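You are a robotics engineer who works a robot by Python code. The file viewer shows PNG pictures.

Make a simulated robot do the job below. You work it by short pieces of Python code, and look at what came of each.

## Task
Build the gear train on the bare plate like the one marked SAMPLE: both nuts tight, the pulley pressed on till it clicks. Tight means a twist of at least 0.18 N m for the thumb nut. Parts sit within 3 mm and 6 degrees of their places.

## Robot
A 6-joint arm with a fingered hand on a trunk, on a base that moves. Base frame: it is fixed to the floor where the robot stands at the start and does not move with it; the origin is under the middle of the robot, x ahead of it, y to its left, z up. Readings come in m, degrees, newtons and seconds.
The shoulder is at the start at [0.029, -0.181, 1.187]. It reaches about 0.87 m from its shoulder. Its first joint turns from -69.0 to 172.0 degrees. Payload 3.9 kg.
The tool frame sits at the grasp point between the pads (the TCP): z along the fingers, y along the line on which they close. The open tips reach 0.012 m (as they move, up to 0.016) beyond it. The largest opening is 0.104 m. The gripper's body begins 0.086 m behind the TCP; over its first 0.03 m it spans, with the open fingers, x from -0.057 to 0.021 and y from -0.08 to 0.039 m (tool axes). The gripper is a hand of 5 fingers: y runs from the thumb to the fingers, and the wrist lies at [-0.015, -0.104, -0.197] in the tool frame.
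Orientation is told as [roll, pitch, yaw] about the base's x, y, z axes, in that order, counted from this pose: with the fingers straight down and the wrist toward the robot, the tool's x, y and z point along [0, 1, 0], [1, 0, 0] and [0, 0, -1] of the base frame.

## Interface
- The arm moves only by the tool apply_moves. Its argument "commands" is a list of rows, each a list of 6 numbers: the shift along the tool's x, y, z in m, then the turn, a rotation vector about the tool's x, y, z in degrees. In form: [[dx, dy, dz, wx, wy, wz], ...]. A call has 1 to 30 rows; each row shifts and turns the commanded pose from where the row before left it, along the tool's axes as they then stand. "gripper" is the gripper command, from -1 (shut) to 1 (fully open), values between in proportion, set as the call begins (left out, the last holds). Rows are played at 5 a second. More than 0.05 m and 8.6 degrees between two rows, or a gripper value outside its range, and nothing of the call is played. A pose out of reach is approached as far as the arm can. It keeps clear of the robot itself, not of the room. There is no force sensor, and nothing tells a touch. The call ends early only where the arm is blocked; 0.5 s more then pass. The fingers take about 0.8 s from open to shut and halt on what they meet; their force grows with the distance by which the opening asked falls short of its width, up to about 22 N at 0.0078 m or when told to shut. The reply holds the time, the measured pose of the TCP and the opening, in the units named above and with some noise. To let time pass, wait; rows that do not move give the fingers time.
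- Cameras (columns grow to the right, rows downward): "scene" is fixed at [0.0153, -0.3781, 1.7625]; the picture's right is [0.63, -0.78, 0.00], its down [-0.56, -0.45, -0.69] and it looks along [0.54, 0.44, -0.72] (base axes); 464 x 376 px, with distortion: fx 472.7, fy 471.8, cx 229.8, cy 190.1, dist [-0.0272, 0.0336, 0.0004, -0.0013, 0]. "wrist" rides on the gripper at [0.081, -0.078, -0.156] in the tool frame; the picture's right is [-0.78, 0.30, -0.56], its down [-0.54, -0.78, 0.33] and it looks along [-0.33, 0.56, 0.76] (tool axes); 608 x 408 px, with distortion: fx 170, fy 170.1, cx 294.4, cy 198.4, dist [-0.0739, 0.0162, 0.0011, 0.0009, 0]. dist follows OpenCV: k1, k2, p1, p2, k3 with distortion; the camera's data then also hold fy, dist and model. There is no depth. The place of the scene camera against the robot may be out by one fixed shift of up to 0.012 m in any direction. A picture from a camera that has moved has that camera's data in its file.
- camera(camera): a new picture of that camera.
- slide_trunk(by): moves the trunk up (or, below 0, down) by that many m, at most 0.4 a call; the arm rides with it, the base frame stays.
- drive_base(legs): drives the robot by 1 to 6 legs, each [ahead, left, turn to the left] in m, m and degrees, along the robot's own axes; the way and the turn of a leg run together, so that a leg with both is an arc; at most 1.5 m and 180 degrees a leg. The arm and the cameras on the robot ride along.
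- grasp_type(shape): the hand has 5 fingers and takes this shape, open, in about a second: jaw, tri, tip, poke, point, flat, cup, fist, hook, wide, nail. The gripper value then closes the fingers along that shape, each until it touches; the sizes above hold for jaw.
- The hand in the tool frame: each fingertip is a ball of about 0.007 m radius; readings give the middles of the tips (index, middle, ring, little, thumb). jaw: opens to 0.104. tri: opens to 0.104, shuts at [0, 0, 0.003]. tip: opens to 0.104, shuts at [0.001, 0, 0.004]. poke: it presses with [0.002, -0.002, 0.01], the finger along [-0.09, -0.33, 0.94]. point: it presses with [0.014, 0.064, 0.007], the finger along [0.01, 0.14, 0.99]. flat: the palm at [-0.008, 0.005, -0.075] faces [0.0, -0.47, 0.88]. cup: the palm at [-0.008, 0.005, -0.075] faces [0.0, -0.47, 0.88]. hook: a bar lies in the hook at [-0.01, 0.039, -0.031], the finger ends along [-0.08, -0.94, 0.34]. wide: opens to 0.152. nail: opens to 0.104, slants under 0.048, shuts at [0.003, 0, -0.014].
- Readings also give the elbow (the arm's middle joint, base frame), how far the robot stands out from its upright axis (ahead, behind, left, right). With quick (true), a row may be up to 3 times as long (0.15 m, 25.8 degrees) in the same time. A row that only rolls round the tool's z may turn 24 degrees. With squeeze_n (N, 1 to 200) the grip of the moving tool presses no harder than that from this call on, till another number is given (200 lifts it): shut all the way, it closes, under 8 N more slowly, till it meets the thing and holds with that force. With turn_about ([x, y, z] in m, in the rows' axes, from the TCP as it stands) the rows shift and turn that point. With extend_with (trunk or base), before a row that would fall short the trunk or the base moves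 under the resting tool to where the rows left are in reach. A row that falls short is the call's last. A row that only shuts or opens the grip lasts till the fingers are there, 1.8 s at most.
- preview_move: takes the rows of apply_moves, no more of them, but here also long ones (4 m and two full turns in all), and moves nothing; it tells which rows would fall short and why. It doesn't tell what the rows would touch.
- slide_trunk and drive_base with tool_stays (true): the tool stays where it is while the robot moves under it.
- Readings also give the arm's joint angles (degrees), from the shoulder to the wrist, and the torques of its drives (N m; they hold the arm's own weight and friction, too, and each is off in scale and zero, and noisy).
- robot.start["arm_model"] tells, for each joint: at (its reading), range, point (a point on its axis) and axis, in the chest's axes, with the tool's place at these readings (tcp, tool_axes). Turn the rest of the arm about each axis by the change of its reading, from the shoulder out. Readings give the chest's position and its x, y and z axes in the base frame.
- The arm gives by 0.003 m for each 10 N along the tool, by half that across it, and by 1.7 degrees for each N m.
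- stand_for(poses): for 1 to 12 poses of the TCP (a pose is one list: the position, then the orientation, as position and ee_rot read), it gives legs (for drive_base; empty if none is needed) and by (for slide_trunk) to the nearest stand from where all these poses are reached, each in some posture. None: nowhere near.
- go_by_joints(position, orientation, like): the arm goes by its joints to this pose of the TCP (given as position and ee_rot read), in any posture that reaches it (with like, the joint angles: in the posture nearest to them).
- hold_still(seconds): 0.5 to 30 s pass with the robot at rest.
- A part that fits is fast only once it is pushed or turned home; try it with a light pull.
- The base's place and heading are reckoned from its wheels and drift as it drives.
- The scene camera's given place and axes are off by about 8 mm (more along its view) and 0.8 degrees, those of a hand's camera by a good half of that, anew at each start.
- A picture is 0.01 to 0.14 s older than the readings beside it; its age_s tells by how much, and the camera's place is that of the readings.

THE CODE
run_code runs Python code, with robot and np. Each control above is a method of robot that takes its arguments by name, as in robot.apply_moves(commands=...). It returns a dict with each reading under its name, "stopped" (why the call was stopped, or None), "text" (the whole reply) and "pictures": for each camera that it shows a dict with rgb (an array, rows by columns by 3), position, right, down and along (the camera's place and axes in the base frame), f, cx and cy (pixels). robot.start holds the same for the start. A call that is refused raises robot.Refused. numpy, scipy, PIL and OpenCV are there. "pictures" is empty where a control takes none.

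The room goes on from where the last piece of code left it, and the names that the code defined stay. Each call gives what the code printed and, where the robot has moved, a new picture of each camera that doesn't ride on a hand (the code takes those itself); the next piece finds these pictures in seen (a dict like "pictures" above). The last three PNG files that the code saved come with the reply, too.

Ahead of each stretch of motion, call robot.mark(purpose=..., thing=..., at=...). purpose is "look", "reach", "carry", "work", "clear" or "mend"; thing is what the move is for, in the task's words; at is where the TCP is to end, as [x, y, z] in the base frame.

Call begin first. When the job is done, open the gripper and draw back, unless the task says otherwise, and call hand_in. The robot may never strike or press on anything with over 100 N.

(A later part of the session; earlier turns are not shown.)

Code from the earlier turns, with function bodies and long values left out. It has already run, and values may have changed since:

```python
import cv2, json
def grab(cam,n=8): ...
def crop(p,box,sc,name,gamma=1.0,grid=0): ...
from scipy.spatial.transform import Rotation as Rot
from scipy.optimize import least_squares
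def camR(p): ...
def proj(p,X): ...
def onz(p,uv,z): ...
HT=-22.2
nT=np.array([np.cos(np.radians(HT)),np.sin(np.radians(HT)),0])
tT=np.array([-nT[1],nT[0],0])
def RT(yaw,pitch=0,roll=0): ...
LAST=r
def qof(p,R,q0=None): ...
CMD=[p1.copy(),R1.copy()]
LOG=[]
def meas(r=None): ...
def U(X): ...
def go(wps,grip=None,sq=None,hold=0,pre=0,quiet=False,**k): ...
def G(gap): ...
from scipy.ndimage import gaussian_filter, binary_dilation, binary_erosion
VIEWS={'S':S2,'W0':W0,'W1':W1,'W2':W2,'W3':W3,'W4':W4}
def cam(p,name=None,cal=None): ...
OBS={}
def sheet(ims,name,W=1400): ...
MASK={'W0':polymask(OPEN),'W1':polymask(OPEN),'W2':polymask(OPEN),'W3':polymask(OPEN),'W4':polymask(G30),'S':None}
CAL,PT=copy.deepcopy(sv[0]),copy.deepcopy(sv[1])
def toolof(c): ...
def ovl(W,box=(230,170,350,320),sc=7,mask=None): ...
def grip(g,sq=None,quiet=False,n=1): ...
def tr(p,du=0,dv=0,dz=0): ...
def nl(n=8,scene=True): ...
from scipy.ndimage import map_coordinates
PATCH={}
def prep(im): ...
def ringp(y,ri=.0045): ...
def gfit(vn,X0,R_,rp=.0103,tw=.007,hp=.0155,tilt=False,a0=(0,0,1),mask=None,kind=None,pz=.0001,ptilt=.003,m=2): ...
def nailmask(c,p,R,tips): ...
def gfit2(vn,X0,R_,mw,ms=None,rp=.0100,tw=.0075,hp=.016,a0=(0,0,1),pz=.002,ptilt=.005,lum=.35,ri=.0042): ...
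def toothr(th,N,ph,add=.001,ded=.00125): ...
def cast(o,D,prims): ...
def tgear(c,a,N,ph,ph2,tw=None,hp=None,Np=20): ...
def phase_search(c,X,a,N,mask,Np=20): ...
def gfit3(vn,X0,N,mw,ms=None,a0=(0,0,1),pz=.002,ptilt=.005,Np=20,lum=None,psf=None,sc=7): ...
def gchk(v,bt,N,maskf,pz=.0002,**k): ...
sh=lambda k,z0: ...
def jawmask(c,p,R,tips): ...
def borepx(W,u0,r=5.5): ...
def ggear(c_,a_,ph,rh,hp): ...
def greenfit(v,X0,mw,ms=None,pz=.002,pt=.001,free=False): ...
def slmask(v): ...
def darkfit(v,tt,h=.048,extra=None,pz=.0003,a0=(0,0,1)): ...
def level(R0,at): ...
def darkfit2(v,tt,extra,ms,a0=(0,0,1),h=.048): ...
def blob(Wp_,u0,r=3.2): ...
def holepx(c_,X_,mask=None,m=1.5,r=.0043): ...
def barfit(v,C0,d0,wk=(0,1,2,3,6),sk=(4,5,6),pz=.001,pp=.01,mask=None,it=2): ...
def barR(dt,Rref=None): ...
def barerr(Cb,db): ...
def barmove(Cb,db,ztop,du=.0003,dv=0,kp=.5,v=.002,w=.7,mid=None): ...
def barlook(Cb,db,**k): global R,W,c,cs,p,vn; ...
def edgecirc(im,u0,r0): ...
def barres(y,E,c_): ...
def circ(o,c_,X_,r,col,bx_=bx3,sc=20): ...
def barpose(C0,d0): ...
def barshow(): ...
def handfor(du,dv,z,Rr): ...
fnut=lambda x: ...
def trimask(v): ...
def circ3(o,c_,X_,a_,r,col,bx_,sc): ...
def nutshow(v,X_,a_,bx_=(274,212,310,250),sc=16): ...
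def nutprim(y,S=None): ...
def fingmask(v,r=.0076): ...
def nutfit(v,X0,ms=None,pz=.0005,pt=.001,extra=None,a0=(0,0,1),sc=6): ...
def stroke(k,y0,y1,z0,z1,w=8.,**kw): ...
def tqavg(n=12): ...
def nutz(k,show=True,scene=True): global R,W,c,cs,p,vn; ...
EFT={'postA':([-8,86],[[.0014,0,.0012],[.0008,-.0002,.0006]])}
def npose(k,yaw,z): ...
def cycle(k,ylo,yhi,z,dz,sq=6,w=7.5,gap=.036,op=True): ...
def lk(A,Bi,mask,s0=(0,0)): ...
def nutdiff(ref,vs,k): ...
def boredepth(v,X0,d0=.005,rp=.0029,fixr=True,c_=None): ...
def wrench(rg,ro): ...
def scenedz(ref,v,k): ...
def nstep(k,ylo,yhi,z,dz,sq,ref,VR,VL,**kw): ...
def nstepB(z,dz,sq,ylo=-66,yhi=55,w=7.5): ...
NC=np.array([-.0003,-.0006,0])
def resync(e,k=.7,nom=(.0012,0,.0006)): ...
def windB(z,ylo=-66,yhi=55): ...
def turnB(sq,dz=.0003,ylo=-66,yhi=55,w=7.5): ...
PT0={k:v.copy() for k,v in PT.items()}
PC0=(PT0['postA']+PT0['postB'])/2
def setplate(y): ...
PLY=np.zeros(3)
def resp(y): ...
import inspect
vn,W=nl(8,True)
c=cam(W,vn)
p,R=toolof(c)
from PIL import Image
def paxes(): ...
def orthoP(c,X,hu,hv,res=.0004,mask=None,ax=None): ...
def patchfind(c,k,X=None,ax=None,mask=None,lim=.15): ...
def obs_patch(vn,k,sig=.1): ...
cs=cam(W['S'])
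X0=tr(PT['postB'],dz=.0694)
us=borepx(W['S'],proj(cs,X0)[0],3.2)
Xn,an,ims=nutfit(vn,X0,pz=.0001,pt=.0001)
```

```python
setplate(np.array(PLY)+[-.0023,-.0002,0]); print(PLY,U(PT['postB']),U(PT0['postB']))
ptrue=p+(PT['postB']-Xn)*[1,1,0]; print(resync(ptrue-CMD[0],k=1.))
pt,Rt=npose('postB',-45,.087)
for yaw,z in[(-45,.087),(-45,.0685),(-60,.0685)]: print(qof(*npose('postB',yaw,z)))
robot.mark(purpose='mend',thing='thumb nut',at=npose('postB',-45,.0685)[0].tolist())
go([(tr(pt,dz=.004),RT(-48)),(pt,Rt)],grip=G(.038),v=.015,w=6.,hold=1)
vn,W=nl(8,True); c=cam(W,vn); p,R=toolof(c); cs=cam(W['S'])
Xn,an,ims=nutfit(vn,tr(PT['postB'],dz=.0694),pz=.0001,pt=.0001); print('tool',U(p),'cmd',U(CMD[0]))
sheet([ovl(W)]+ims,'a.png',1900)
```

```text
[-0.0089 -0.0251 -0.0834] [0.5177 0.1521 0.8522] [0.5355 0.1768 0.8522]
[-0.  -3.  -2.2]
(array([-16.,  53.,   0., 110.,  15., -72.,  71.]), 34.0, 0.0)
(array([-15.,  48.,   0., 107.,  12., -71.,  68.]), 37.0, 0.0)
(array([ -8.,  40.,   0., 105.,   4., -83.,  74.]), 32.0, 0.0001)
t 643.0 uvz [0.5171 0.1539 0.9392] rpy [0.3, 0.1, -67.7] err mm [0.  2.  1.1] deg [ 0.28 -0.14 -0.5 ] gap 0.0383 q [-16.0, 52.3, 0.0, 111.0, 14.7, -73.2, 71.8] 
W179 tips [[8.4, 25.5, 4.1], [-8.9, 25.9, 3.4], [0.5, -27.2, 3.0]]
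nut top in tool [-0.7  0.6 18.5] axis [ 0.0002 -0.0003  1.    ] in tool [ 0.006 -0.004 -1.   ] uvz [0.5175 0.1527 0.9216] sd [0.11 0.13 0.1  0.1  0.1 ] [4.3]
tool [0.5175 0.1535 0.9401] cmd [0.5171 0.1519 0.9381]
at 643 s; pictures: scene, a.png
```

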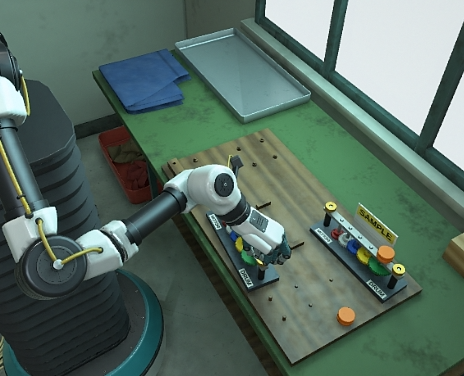

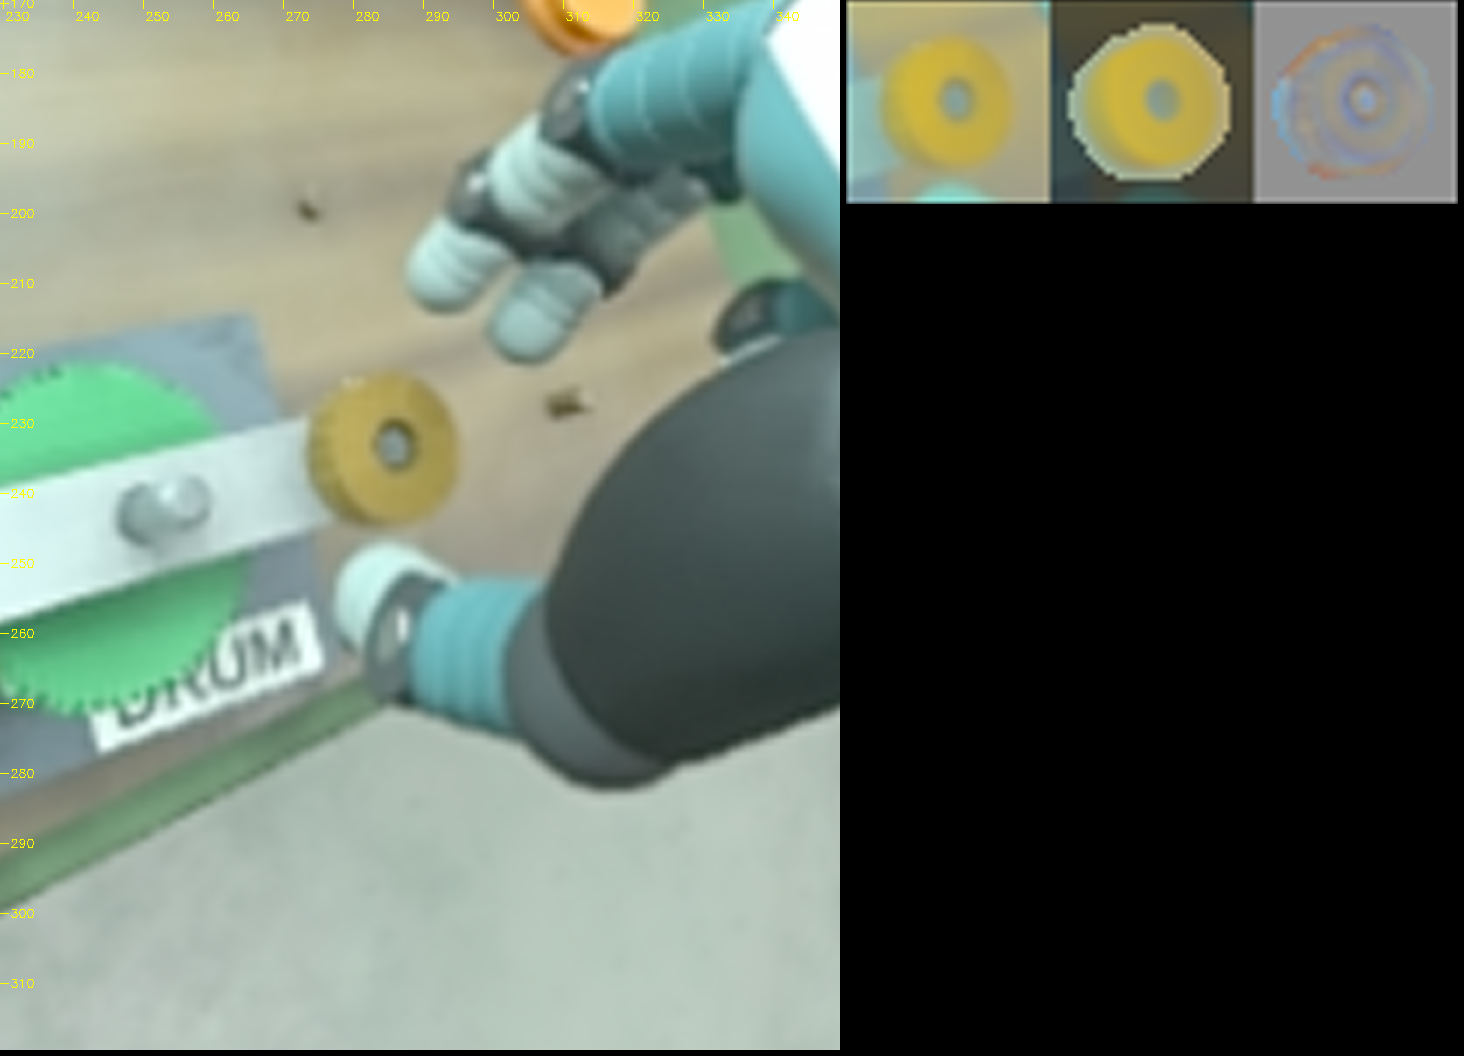

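```python
Xn2,_,_=nutfit(vn,tr(PT['postB'],dz=.0694),pz=.003,pt=.0001)
pt=CMD[0]+np.r_[(Xn-R@NC-p)[:2]*.7,-.0190]
go([(np.r_[pt[:2],CMD[0][2]-.008],CMD[1]),(pt,CMD[1])],v=.008,hold=1)
RO=LAST
vn,W=nl(8,True); c=cam(W,vn); p,R=toolof(c); cs=cam(W['S'])
Xn,an,ims=nutfit(vn,tr(PT['postB'],dz=.0694),pz=.0003,pt=.0001); print('tool',U(p),'cmd',U(CMD[0]),W['tq'])
sheet([ovl(W)]+ims,'a.png',1900)
```

```text
nut top in tool [-1.6  1.5 20.5] axis [ 0.0002 -0.0003  1.    ] in tool [ 0.006 -0.004 -1.   ] uvz [0.5175 0.1515 0.9196] sd [0.17 0.3  0.5  0.1  0.1 ] [4.2]
t 644.1 uvz [0.5177 0.1524 0.9196] rpy [0.3, 0.3, -67.7] err mm [0.2 1.2 0.5] deg [ 0.42 -0.   -0.5 ] gap 0.0383 q [-14.5, 48.0, 0.0, 107.8, 12.0, -71.6, 68.8] 
W180 tips [[8.4, 25.5, 4.1], [-8.9, 25.9, 3.4], [0.5, -27.2, 3.0]]
nut top in tool [ 0.7 -1.1 -1.9] axis [0.0001 0.0001 1.    ] in tool [ 0.006 -0.005 -1.   ] uvz [0.5189 0.1524 0.9217] sd [0.12 0.2  0.26 0.1  0.1 ] [3.8]
tool [0.5191 0.1511 0.9197] cmd [0.5175 0.1512 0.9191] [4.43, 10.86, 2.04, 4.33, -1.93, 0.42, -0.04]
at 644 s; pictures: scene, a.png
```

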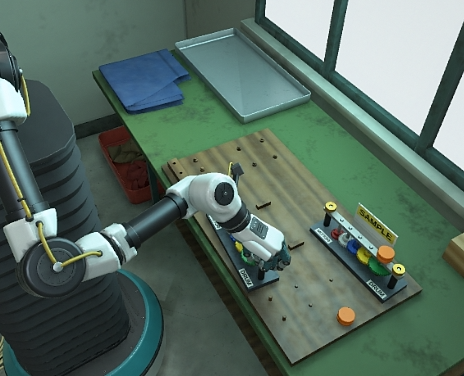

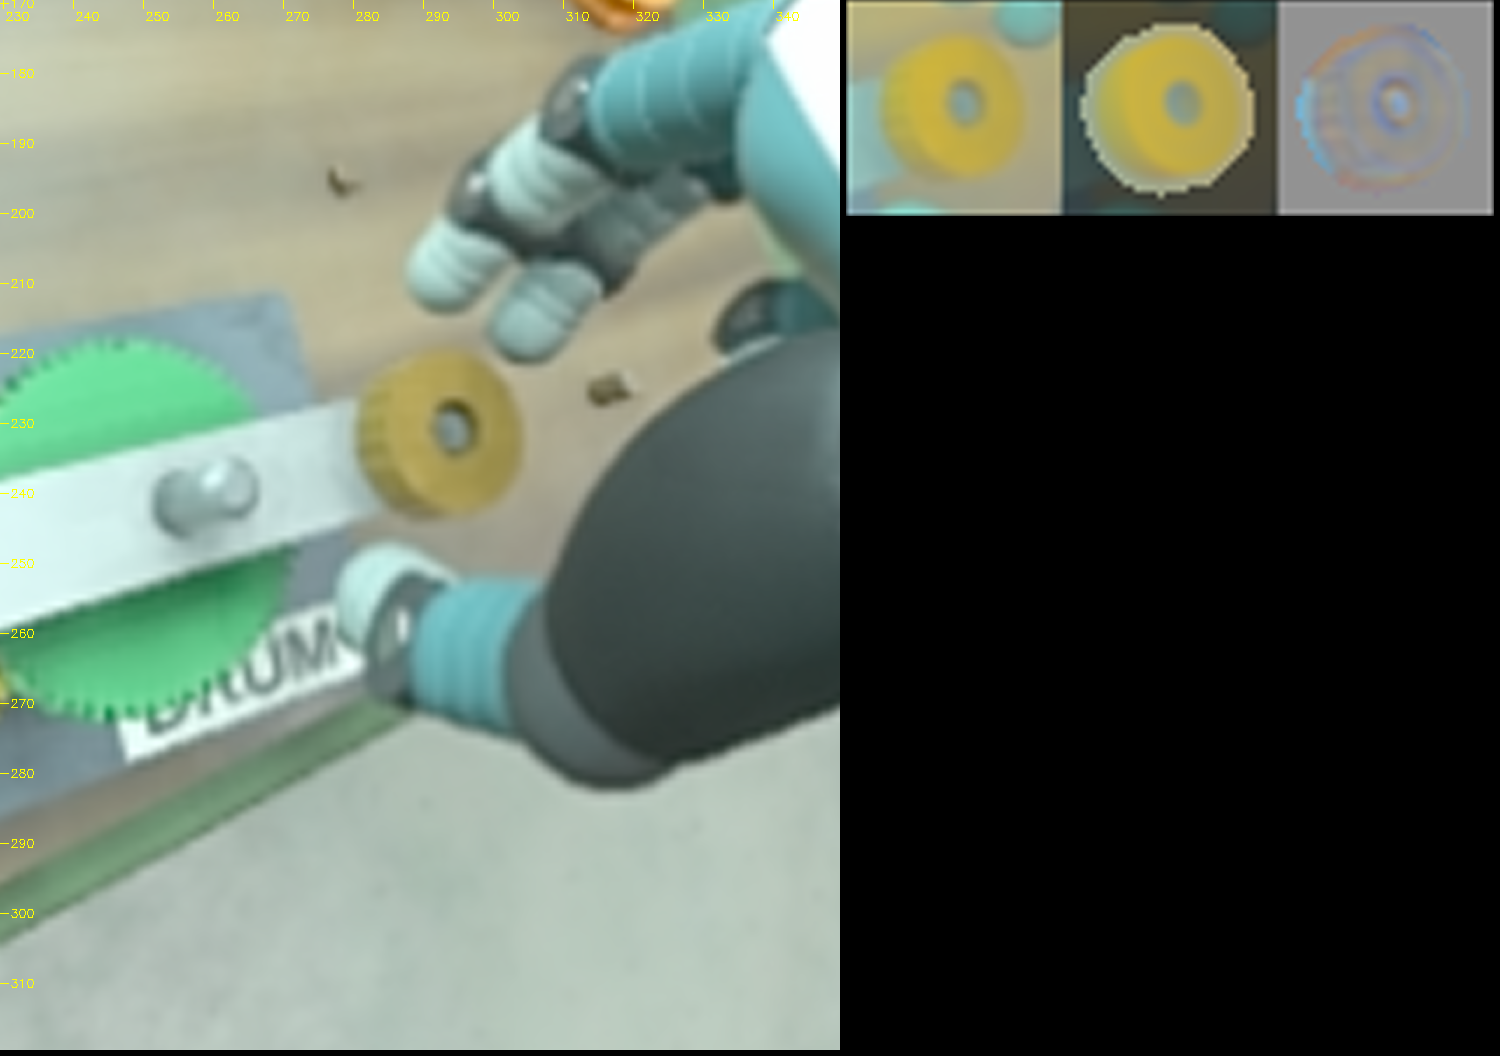

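```python
grip(-1,22)
RG=LAST
vn,W=nl(8,True); c=cam(W,vn); p,R=toolof(c); cs=cam(W['S'])
print(W['tq'],wrench(LAST,RO))
Xn,an,ims=nutfit(vn,tr(PT['postB'],dz=.0694),pz=.0003,pt=.0001); print('tool',U(p),'cmd',U(CMD[0]))
def platepose(S,keys=('M1','M2','D1','D2'),y0=None,show=True):
    cs_=cam(S); B={'M1':(.1,.55),'M2':(.05,.3),'D1':(.2,.25),'D2':(.3,0)}; y=np.array(PLY if y0 is None else y0,float); old=np.array(PLY,float)
    for it in range(2):
        setplate(y); ob={}
        for k in keys:
            X,q=patchfind(cs_,k)
            if X is not None and q<.36: ob[k]=tr(X,-B[k][0]*1e-3,-B[k][1]*1e-3)
        def res(y):
            Rz=Rot.from_rotvec([0,0,y[2]]).as_matrix(); return np.r_[np.concatenate([(PC0+Rz@(PT0[k]-PC0)+tr([0,0,0],y[0],y[1])-ob[k])[:2] for k in ob]),(y[2]-old[2])*1e-4]
        o=least_squares(res,y,x_scale=[1e-3,1e-3,1e-2]); y=o.x
    setplate(y)
    if show: print('plate',list(ob),(y[:2]*1e3).round(1),np.degrees(y[2]).round(2),'res',(np.abs(o.fun).max()*1e3).round(2),'postB',U(PT['postB']).round(4),'drum',U(PT['drum']).round(4))
    return y
platepose(grab('scene',8))
sheet([ovl(W)]+ims,'a.png',1900)
```

```text
t 645.6 uvz [0.5173 0.1519 0.9193] rpy [0.2, 0.0, -67.3] err mm [-0.2  0.8  0.2] deg [ 0.14 -0.14 -0.1 ] gap 0.0173 q [-14.8, 48.1, 0.0, 107.8, 11.8, -71.3, 68.6] 
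W181 tips [[9.8, 15.4, 4.4], [-9.4, 15.1, 3.9], [0.3, -18.5, 3.3]]
[4.06, 10.41, 1.73, 5.32, -1.29, 0.91, 0.16] (array([ 3.15, -1.3 ,  1.23,  0.  ,  0.01,  0.12]), array([0.49, 1.21, 1.21, 0.06, 0.06, 0.05]))
nut top in tool [ 1.2 -1.1 -2.1] axis [0.     0.0001 1.    ] in tool [ 0.005  0.    -1.   ] uvz [0.5189 0.1529 0.9217] sd [0.15 0.2  0.26 0.1  0.1 ] [4.2]
tool [0.5188 0.1512 0.9195] cmd [0.5175 0.1512 0.9191]
plate ['D1', 'D2'] [ -8.3 -25.2] -5.15 res 0.13 postB [0.5176 0.1521 0.8522] drum [0.5218 0.1928 0.8522]
at 646 s; pictures: scene, a.png
```

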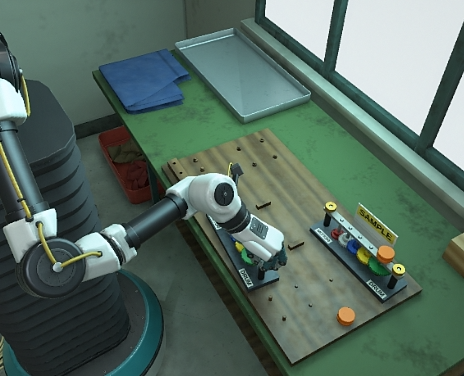

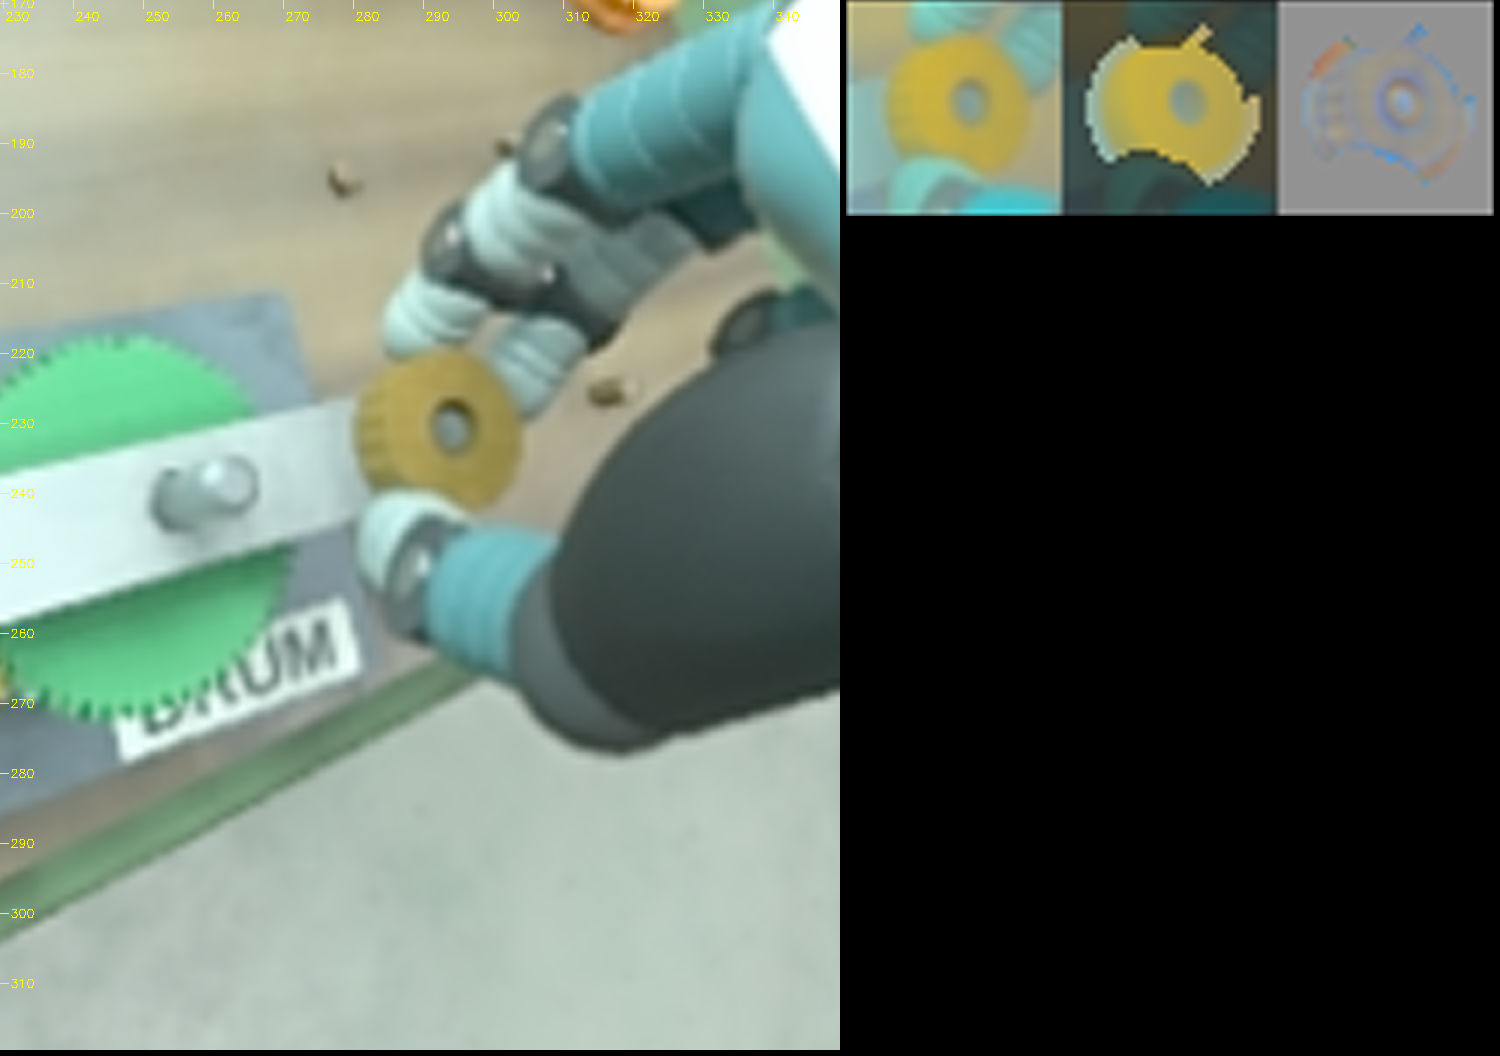

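```python
dB=PT0['postB']-PT['postB']; C0=CMD[0].copy()
robot.mark(purpose='mend',thing='plate',at=(C0+dB).tolist())
go([(C0+dB*.5,CMD[1])],v=.003,hold=1)
vn,W=nl(8,True); c=cam(W,vn); p,R=toolof(c); cs=cam(W['S'])
print(W['tq'],wrench(LAST,RO))
Xn,an,ims=nutfit(vn,p+R@[0,-.001,-.002],pz=.0003,pt=.0001); print('tool',U(p),'cmd',U(CMD[0]))
S=grab('scene',8)
sheet([crop(W,(0,100,400,408),3,None,.8),crop(S,(190,180,330,310),5,None,.7)]+ims,'a.png',1950)
```

```text
t 647.4 uvz [0.5239 0.1588 0.9203] rpy [-0.1, -0.2, -67.6] err mm [-2.6 -4.7  1.2] deg [-0.21 -0.07 -0.4 ] gap 0.0123 q [-11.3, 43.8, 0.0, 107.4, 9.0, -74.3, 65.2] 
W182 tips [[8.9, 11.3, 3.7], [-8.0, 13.1, 3.3], [-2.2, -13.3, 0.9]]
[5.55, 7.27, 1.88, 7.49, 0.24, 2.1, 0.23] (array([10.87, -5.01,  2.95,  0.02,  0.01, -0.06]), array([0.49, 1.18, 1.17, 0.06, 0.06, 0.05]))
nut top in tool [-1.  -0.6 -2. ] axis [-0.0002  0.0001  1.    ] in tool [-0.004  0.003 -1.   ] uvz [0.5231 0.1588 0.9217] sd [0.22 0.28 0.29 0.1  0.1 ] [5.8]
tool [0.5242 0.1591 0.9198] cmd [0.5265 0.1635 0.9191]
at 647 s; pictures: scene, a.png
```

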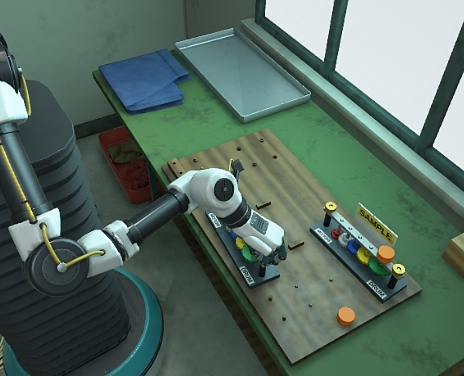

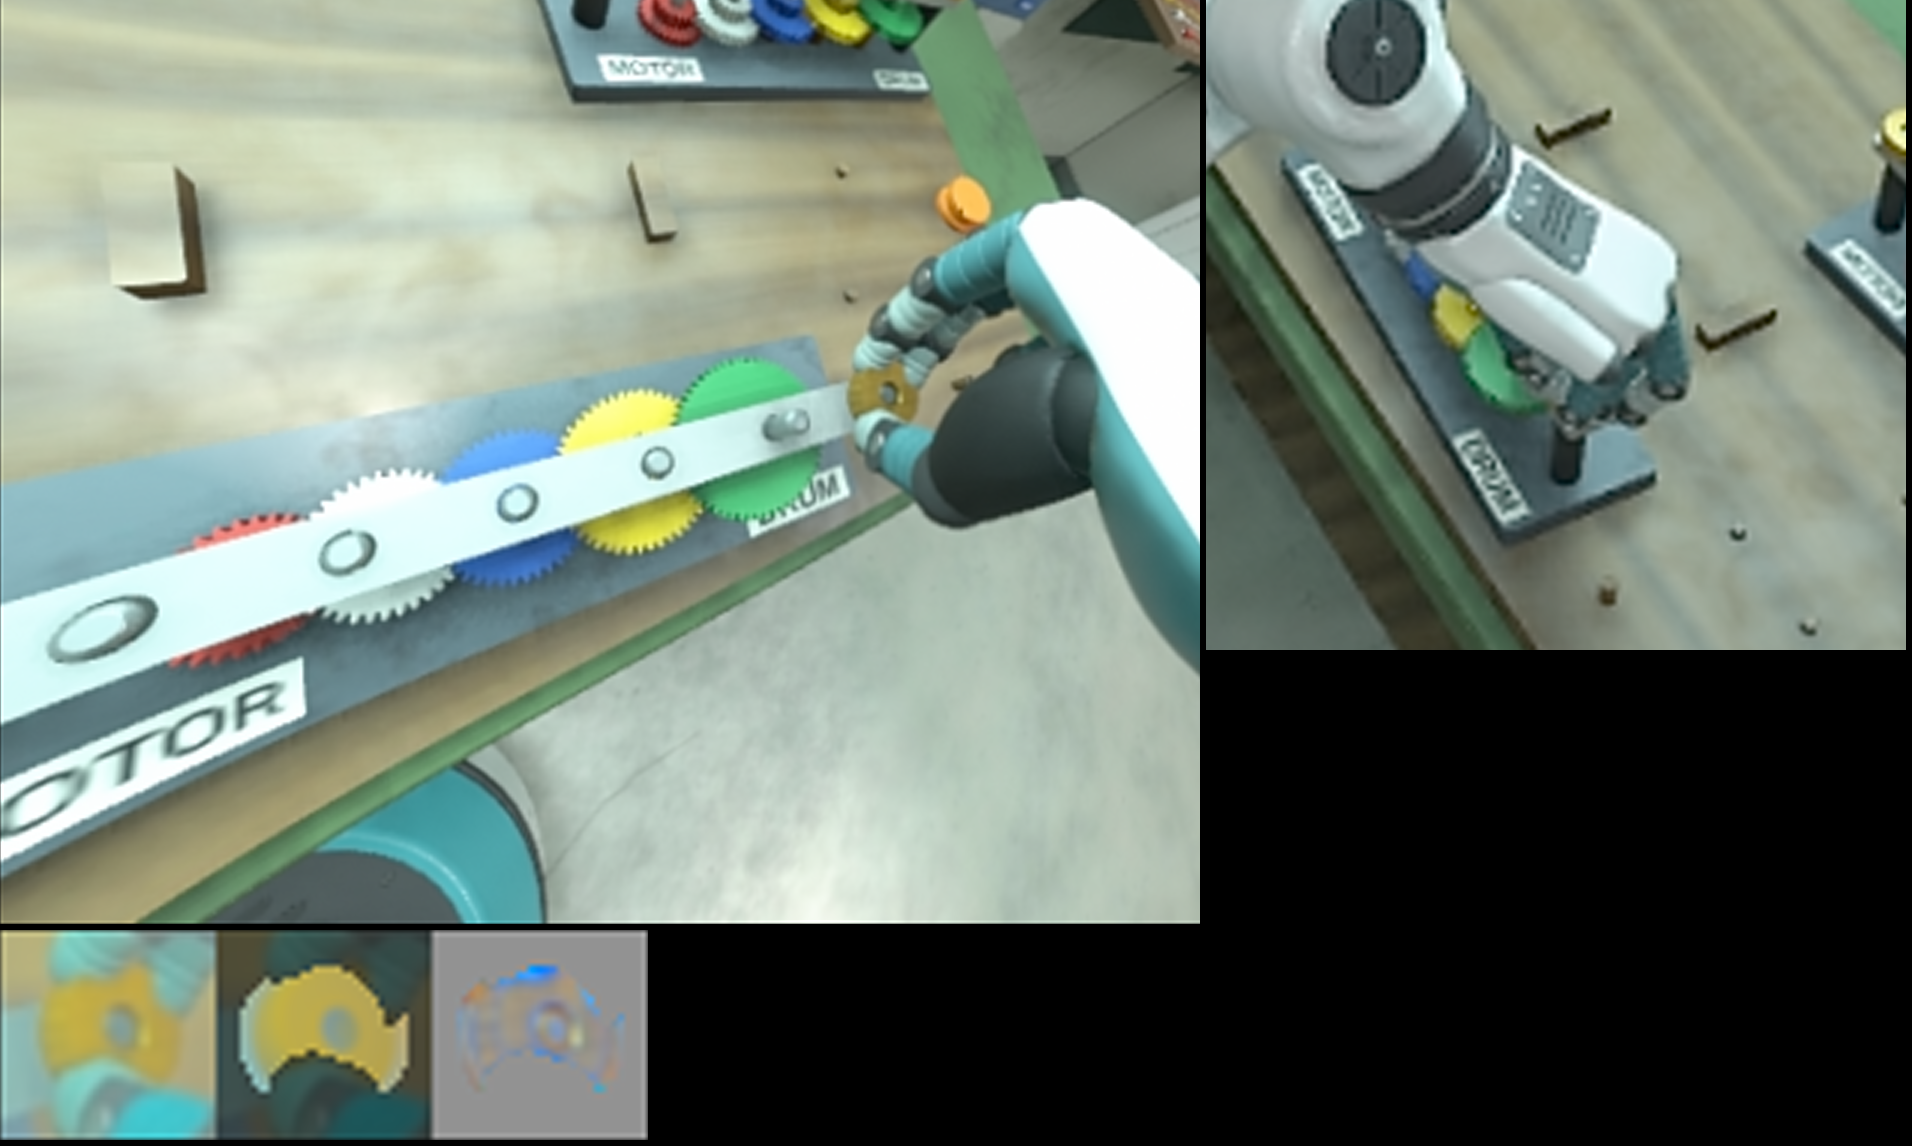

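```python
S=grab('scene',16); cs=cam(S)
best=None
for f in (0,.1,.2,.3,.4):
    y=np.array([-.0089,-.0251,-.0834])*(1-f); setplate(y); qs=[patchfind(cs,k) for k in PATCH]; print(f,[(None if X is None else (U(X-PT[k])*1e3).round(1)[:2].tolist(),round(q,2)) for k,(X,q) in zip(PATCH,qs)])
print([ (k,None if X is None else (U(X-PT[k])*1e3).round(1),q) for k in PATCH for X,q in [patchfind(c,k,lim=.4)]])
sheet([ovl(VIEWS['W181'],(255,190,335,270),11),ovl(W,(255,190,335,270),11),crop(VIEWS['W181']['S'],(230,230,300,300),12,None,.7),crop(S,(230,230,300,300),12,None,.7)],'a.png',1900)
```

```text
0 [([0.8, -2.9], np.float64(0.66)), ([1.7, -2.2], np.float64(0.68)), ([2.9, 0.6], np.float64(0.74)), ([2.9, -3.2], np.float64(0.64))]
0.1 [([0.9, 3.4], np.float64(0.44)), ([1.3, 3.5], np.float64(0.24)), ([1.4, -1.5], np.float64(0.75)), ([4.5, 2.1], np.float64(0.46))]
0.2 [([0.8, 1.0], np.float64(0.44)), ([1.0, 1.2], np.float64(0.24)), ([2.3, 1.1], np.float64(0.27)), ([2.7, 0.7], np.float64(0.19))]
0.3 [([0.8, -1.3], np.float64(0.43)), ([0.7, -1.1], np.float64(0.24)), ([0.8, -1.1], np.float64(0.27)), ([0.9, -1.5], np.float64(0.19))]
0.4 [([0.7, -3.6], np.float64(0.43)), ([0.4, -3.4], np.float64(0.24)), ([4.0, 0.5], np.float64(0.64)), ([-0.8, -3.7], np.float64(0.19))]
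[('M1', None, 9), ('M2', array([-0.2, -3.5,  0. ]), np.float64(0.1747708783518926)), ('D1', array([ 7. , -4.1,  0. ]), np.float64(0.29305843237545076)), ('D2', array([-1.2, -3.3,  0. ]), np.float64(0.20095064355695147))]
at 647 s; pictures: a.png
```

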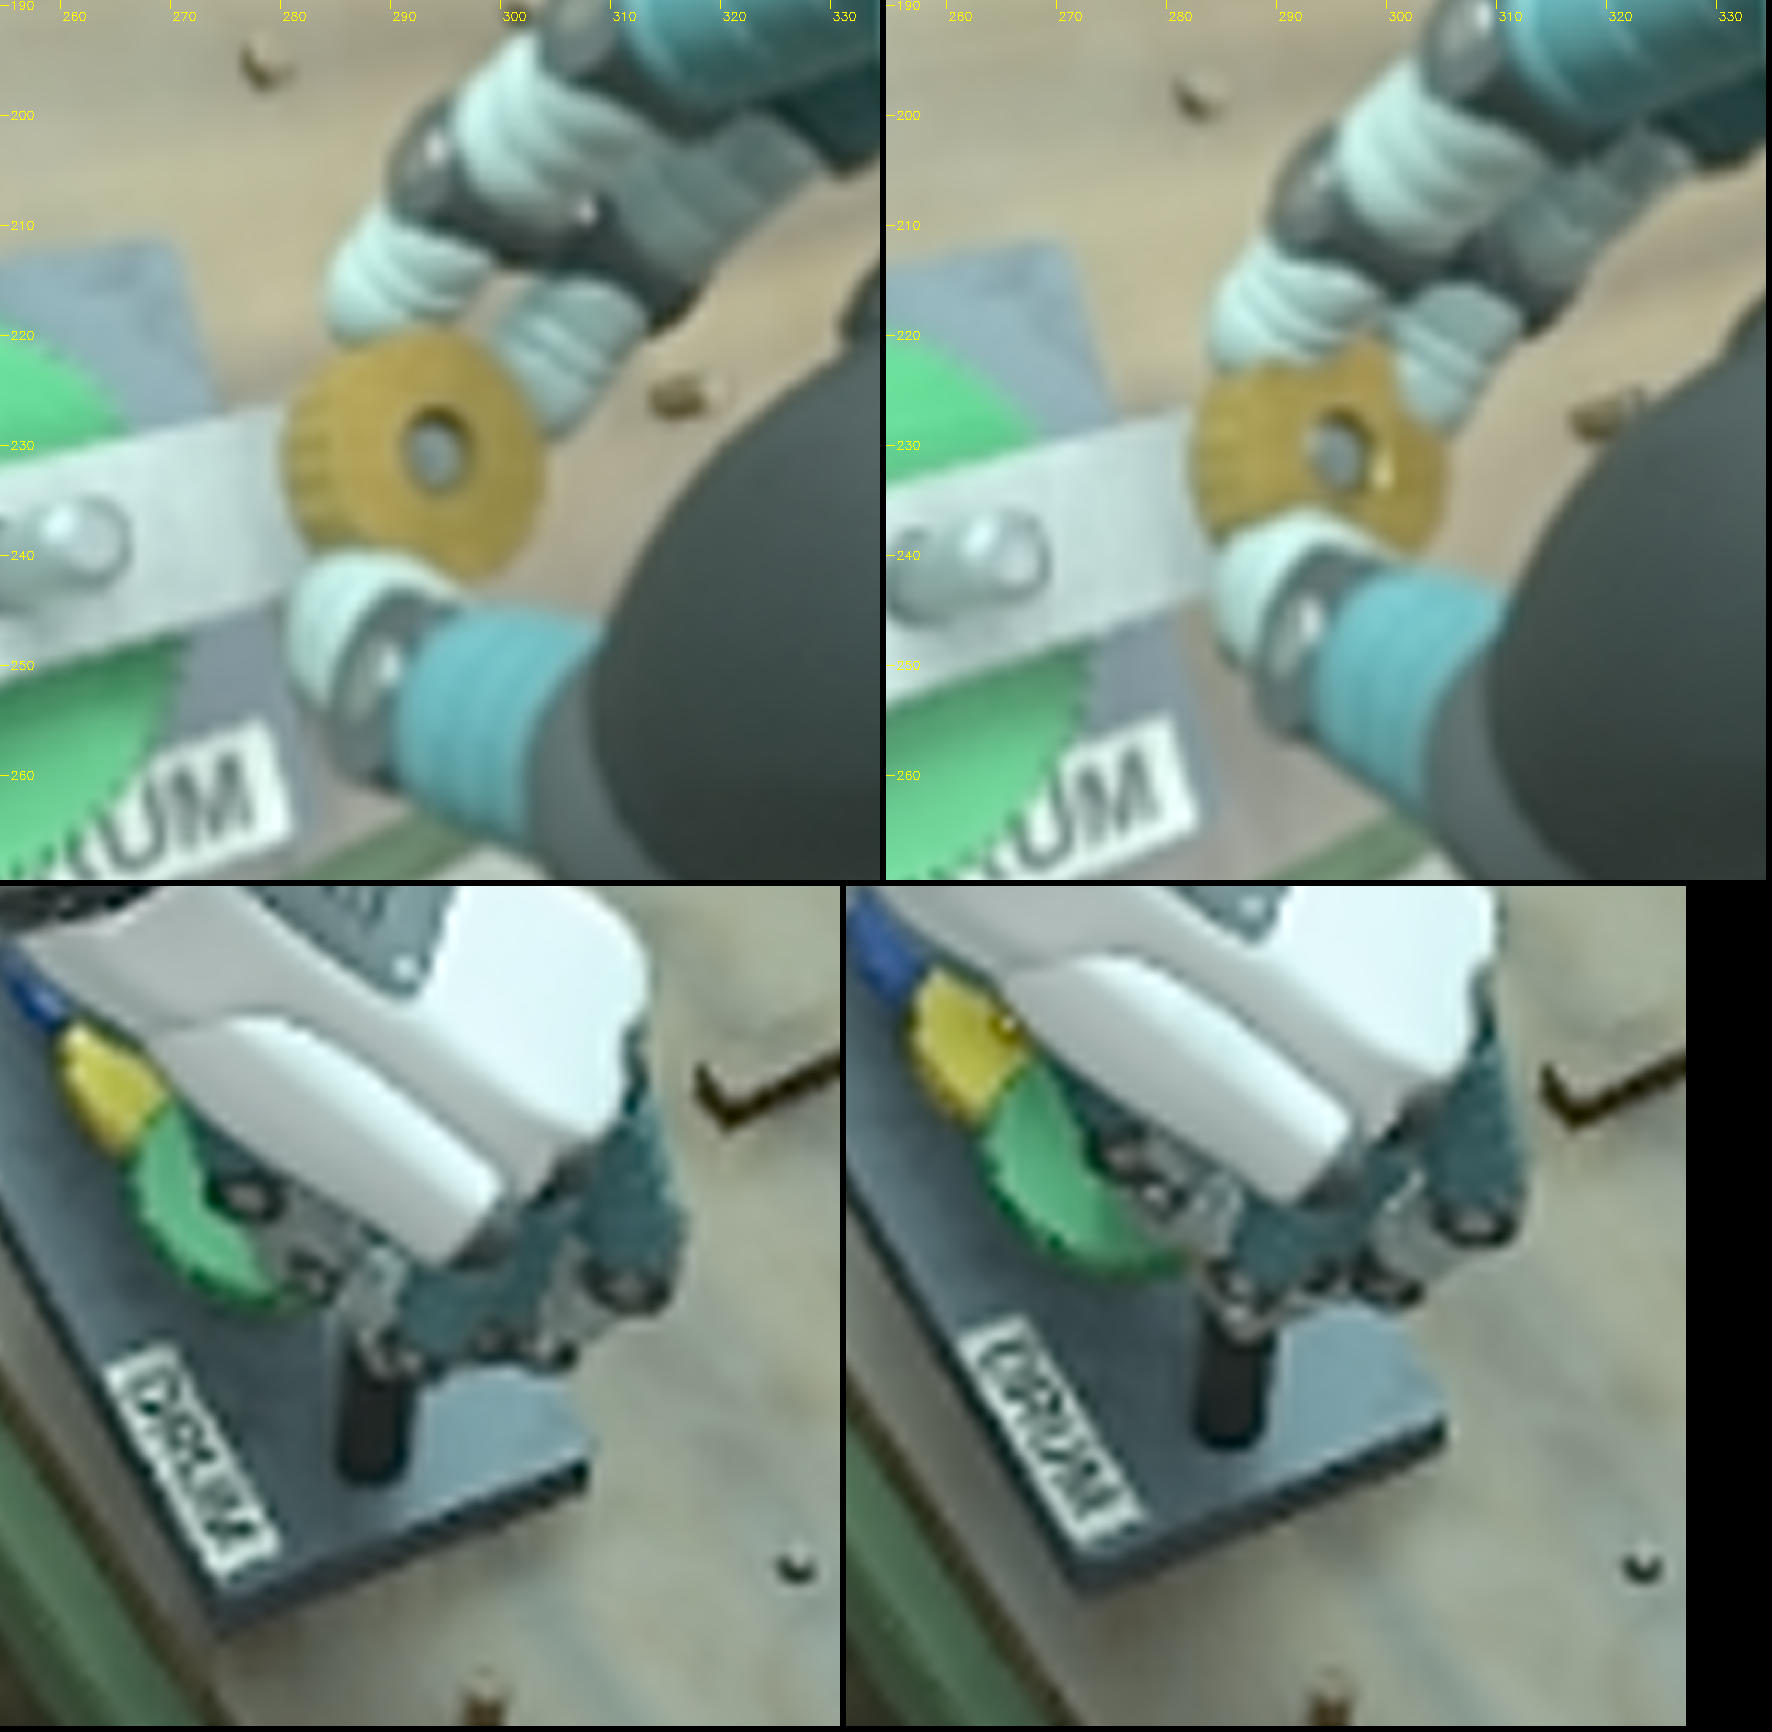

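```python
setplate(np.array([-.0089,-.0251,-.0834])); A_=VIEWS['W181']; ca=cam(A_,'W181'); B_=VIEWS['W182']; cb=cam(B_,'W182')
ga,gb=[np.clip(x['rgb'].mean(2),0,255).astype(np.uint8) for x in(A_,B_)]
def track(X,win=15,guess=None):
    ua=proj(ca,X).astype(np.float32); ub=(ua.copy() if guess is None else guess.astype(np.float32))
    ub,st,er=cv2.calcOpticalFlowPyrLK(ga,gb,ua.reshape(-1,1,2),ub.reshape(-1,1,2),winSize=(win,win),maxLevel=1,flags=cv2.OPTFLOW_USE_INITIAL_FLOW,criteria=(3,100,.001)); return ua,ub.reshape(-1,2),er.ravel()
Xp=np.array([tr(PT[k],dz=.057) for k in('h1','h2','h3','h4')]+[PT['drumtop'],tr(PT['postB'],dz=.069),PT['M2'],PT['D2'],PT['M1']])
ua,ub,er=track(Xp,13); print(np.c_[ua,ub-ua,er].round(2))
Xa=np.array([onz(ca,u,X[2])[0] for u,X in zip(ua,Xp)]); pa,Ra=toolof(ca); pb,Rb=toolof(cb)
ok=(ua[:,0]>8)&(er<12)
def resf(d): return (proj(cb,(Xa-Xa[5])@Rot.from_rotvec(d[3:]).as_matrix().T+Xa[5]+d[:3])-ub)[ok].ravel()
o=least_squares(resf,np.zeros(6),x_scale=1e-3,loss='soft_l1',f_scale=.3); d=o.x; print('plate motion',U(d[:3])*1e3,np.degrees(U(d[3:])),o.fun.round(2))
print('nut in tool before',(Ra.T@(Xa[5]-pa)*1e3).round(1),'after',(Rb.T@(Xa[5]+d[:3]-pb)*1e3).round(1))
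Xn,an,ims=nutfit(vn,p+R@[0,-.001,-.002],pz=.005,pt=.001)
sheet([crop(A_,(0,100,400,408),2.3,None,.8),crop(B_,(0,100,400,408),2.3,None,.8)],'a.png',1950)
```

```text
[[ 30.16 301.11 -37.35  -2.44   0.  ]
 [111.65 278.79 -24.42  -9.16  59.86]
 [168.76 264.41   5.06   3.84   5.49]
 [216.29 252.49   3.79   2.19   8.23]
 [263.37 239.32   3.07   1.19   4.4 ]
 [295.3  231.48   1.84   0.42  15.83]
 [ 84.16 326.95   6.12   5.34   8.94]
 [276.29 260.45   1.59  -0.42   8.5 ]
 [-44.3  380.4    0.     0.     0.  ]]
plate motion [ 2.3169  8.8497 13.582 ] [ 0.0496 -2.9249 -0.6202] [  0.39  15.66  -6.59  -1.36  -0.71  -0.85   4.24   0.32 -20.18  -0.09   1.45   0.02]
nut in tool before [-0.2 -1.4 -1.7] after [ -1.8  -4.2 -15. ]
nut top in tool [-2.6  0.7  1.1] axis [-0.0052  0.0174  0.9998] in tool [ 0.005 -0.012 -1.   ] uvz [0.5229 0.1568 0.9187] sd [0.36 0.7  1.01 0.64 0.76] [5.9]
at 647 s; pictures: a.png
```

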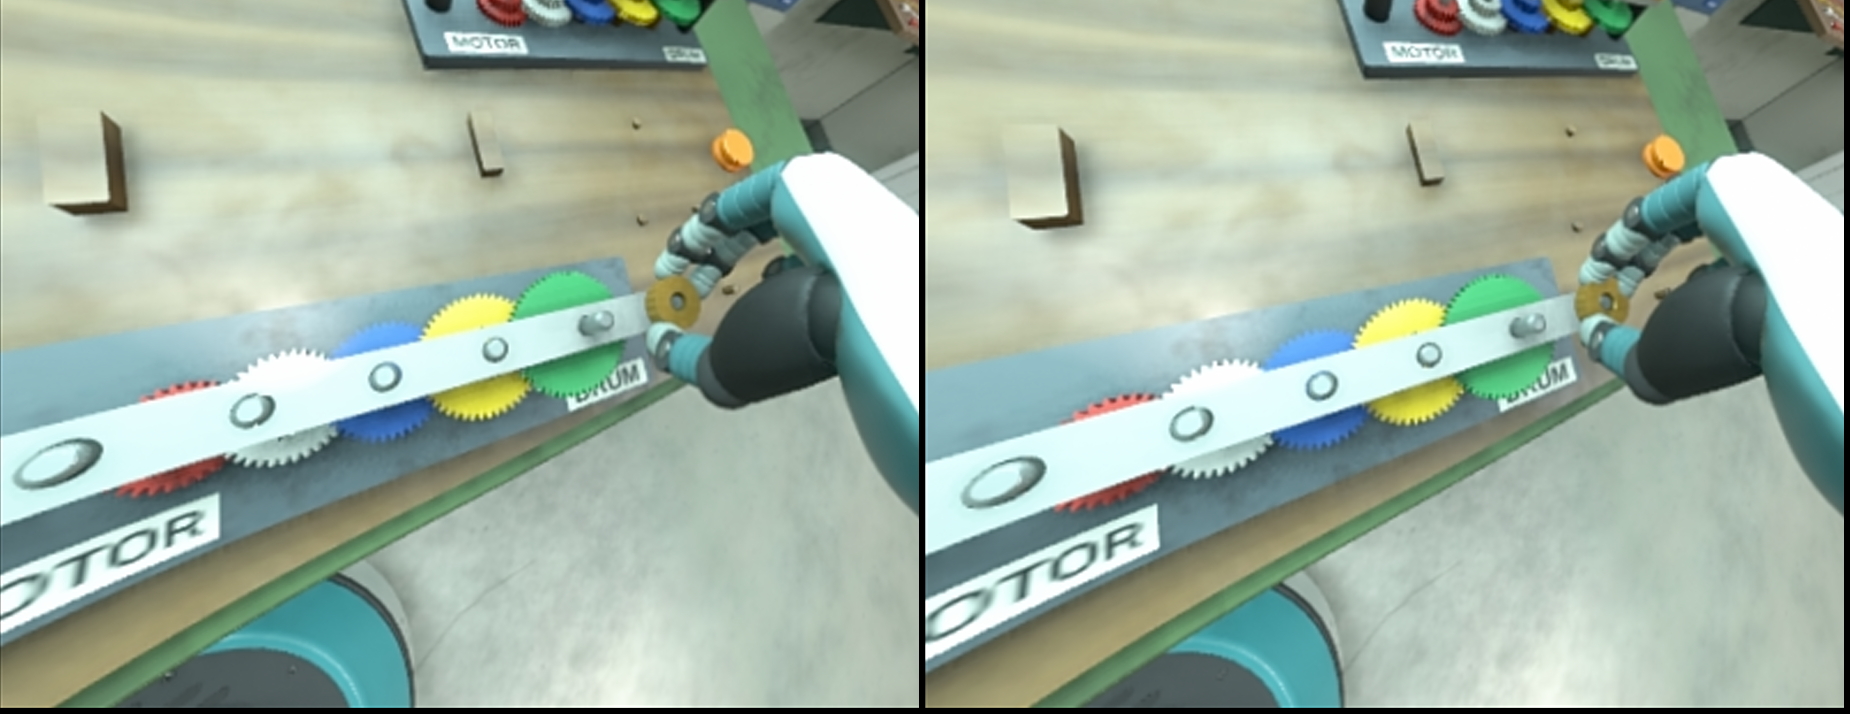

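```python
gs=proj(ca,Xp)+np.array([[8.7,7.8],[5.8,5.6],[5,3.8],[3.8,2.2],[3,1.2],[1.8,.4],[6,5],[1.6,-.4],[0,0]])
def track(X,win,guess):
    ua=proj(ca,X).astype(np.float32); ub,st,er=cv2.calcOpticalFlowPyrLK(ga,gb,ua.reshape(-1,1,2),guess.astype(np.float32).reshape(-1,1,2),winSize=(win,win),maxLevel=0,flags=cv2.OPTFLOW_USE_INITIAL_FLOW,criteria=(3,100,.001)); return ua,ub.reshape(-1,2),er.ravel()
ua,ub,er=track(Xp,25,gs); u2=track(Xp,9,gs); ub[4:6]=u2[1][4:6]; ub[7]=track(Xp,13,gs)[1][7]; print(np.c_[ua,ub-ua,er].round(2)); ok=np.arange(9)<8
o=least_squares(resf,np.zeros(6),x_scale=1e-3,loss='soft_l1',f_scale=.3); d=o.x; print('plate motion',U(d[:3])*1e3,np.degrees(U(d[3:])),o.fun.round(2))
print('nut in tool before',(Ra.T@(Xa[5]-pa)*1e3).round(1),'after',(Rb.T@(Xa[5]+d[:3]-pb)*1e3).round(1))
```

```text
[[ 30.16 301.11   8.45   8.08   7.92]
 [111.65 278.79   6.17   5.76   6.5 ]
 [168.76 264.41   5.06   3.78   4.1 ]
 [216.29 252.49   3.83   2.25   5.28]
 [263.37 239.32   3.06   1.29   6.36]
 [295.3  231.48   1.28  -0.04  18.91]
 [ 84.16 326.95   6.22   5.22   9.85]
 [276.29 260.45   1.59  -0.42  14.1 ]
 [-44.3  380.4    0.     0.     0.  ]]
plate motion [ 4.6554  5.1371 -0.662 ] [-0.003   0.0635  1.4024] [ 0.13  0.04 -0.04 -0.02 -0.11  0.07 -0.01  0.02 -0.1  -0.15  0.39  0.08 -0.13  0.01 -0.03 -0.09]
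nut in tool before [-0.2 -1.4 -1.7] after [-2.7  0.  -0.8]
at 647 s; pictures: none, as the robot has not moved
```

```python
setplate(np.array([-.0089,-.0251,-.0834])*.75); platepose(grab('scene',8),keys=('M2','D1','D2'))
rem=PT0['postB']-PT['postB']; C1=CMD[0].copy()
for f in (.35,.7):
    go([(C1+rem*f,CMD[1])],v=.003,ease=False)
    print(np.array(LAST['fingertips'])[[0,1,4]]*1e3,wrench(LAST,RO)[0])
    if LAST['finger_gap']<.0113: break
vn,W=nl(8,True); c=cam(W,vn); p,R=toolof(c); S=grab('scene',8)
sheet([crop(W,(0,100,400,408),3,None,.8),crop(S,(190,180,330,310),5,None,.7),ovl(W,(255,190,335,270),8)],'a.png',1950)
```

```text
plate ['M2', 'D1', 'D2'] [ -5.6 -19. ] -3.36 res 0.06 postB [0.5237 0.158  0.8522] drum [0.5266 0.1988 0.8522]
t 648.4 uvz [0.5296 0.1674 0.9202] rpy [-0.1, -0.2, -67.5] err mm [-1.  -2.7  1.1] deg [-0.21 -0.07 -0.3 ] gap 0.0123 q [-9.6, 41.5, 0.0, 107.2, 7.6, -75.5, 63.6] 
[[  8.9  11.3   3.7]
 [ -8.   13.1   3.3]
 [ -2.2 -13.3   0.9]] [10.27 -5.1   2.49  0.02  0.01  0.04]
t 649.4 uvz [0.5336 0.1743 0.9196] rpy [-0.2, -0.2, -67.3] err mm [-1.2 -2.3  0.5] deg [-0.28  0.   -0.1 ] gap 0.0124 q [-8.0, 39.2, 0.0, 107.0, 6.2, -76.8, 61.9] 
[[  8.9  11.3   3.7]
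 [ -9.   12.3   4.4]
 [ -2.2 -13.3   0.9]] [ 8.62 -7.55 -1.61  0.01 -0.    0.05]
W183 tips [[8.9, 11.3, 3.7], [-9.0, 12.3, 4.4], [-2.2, -13.3, 0.9]]
at 649 s; pictures: scene, a.png
```

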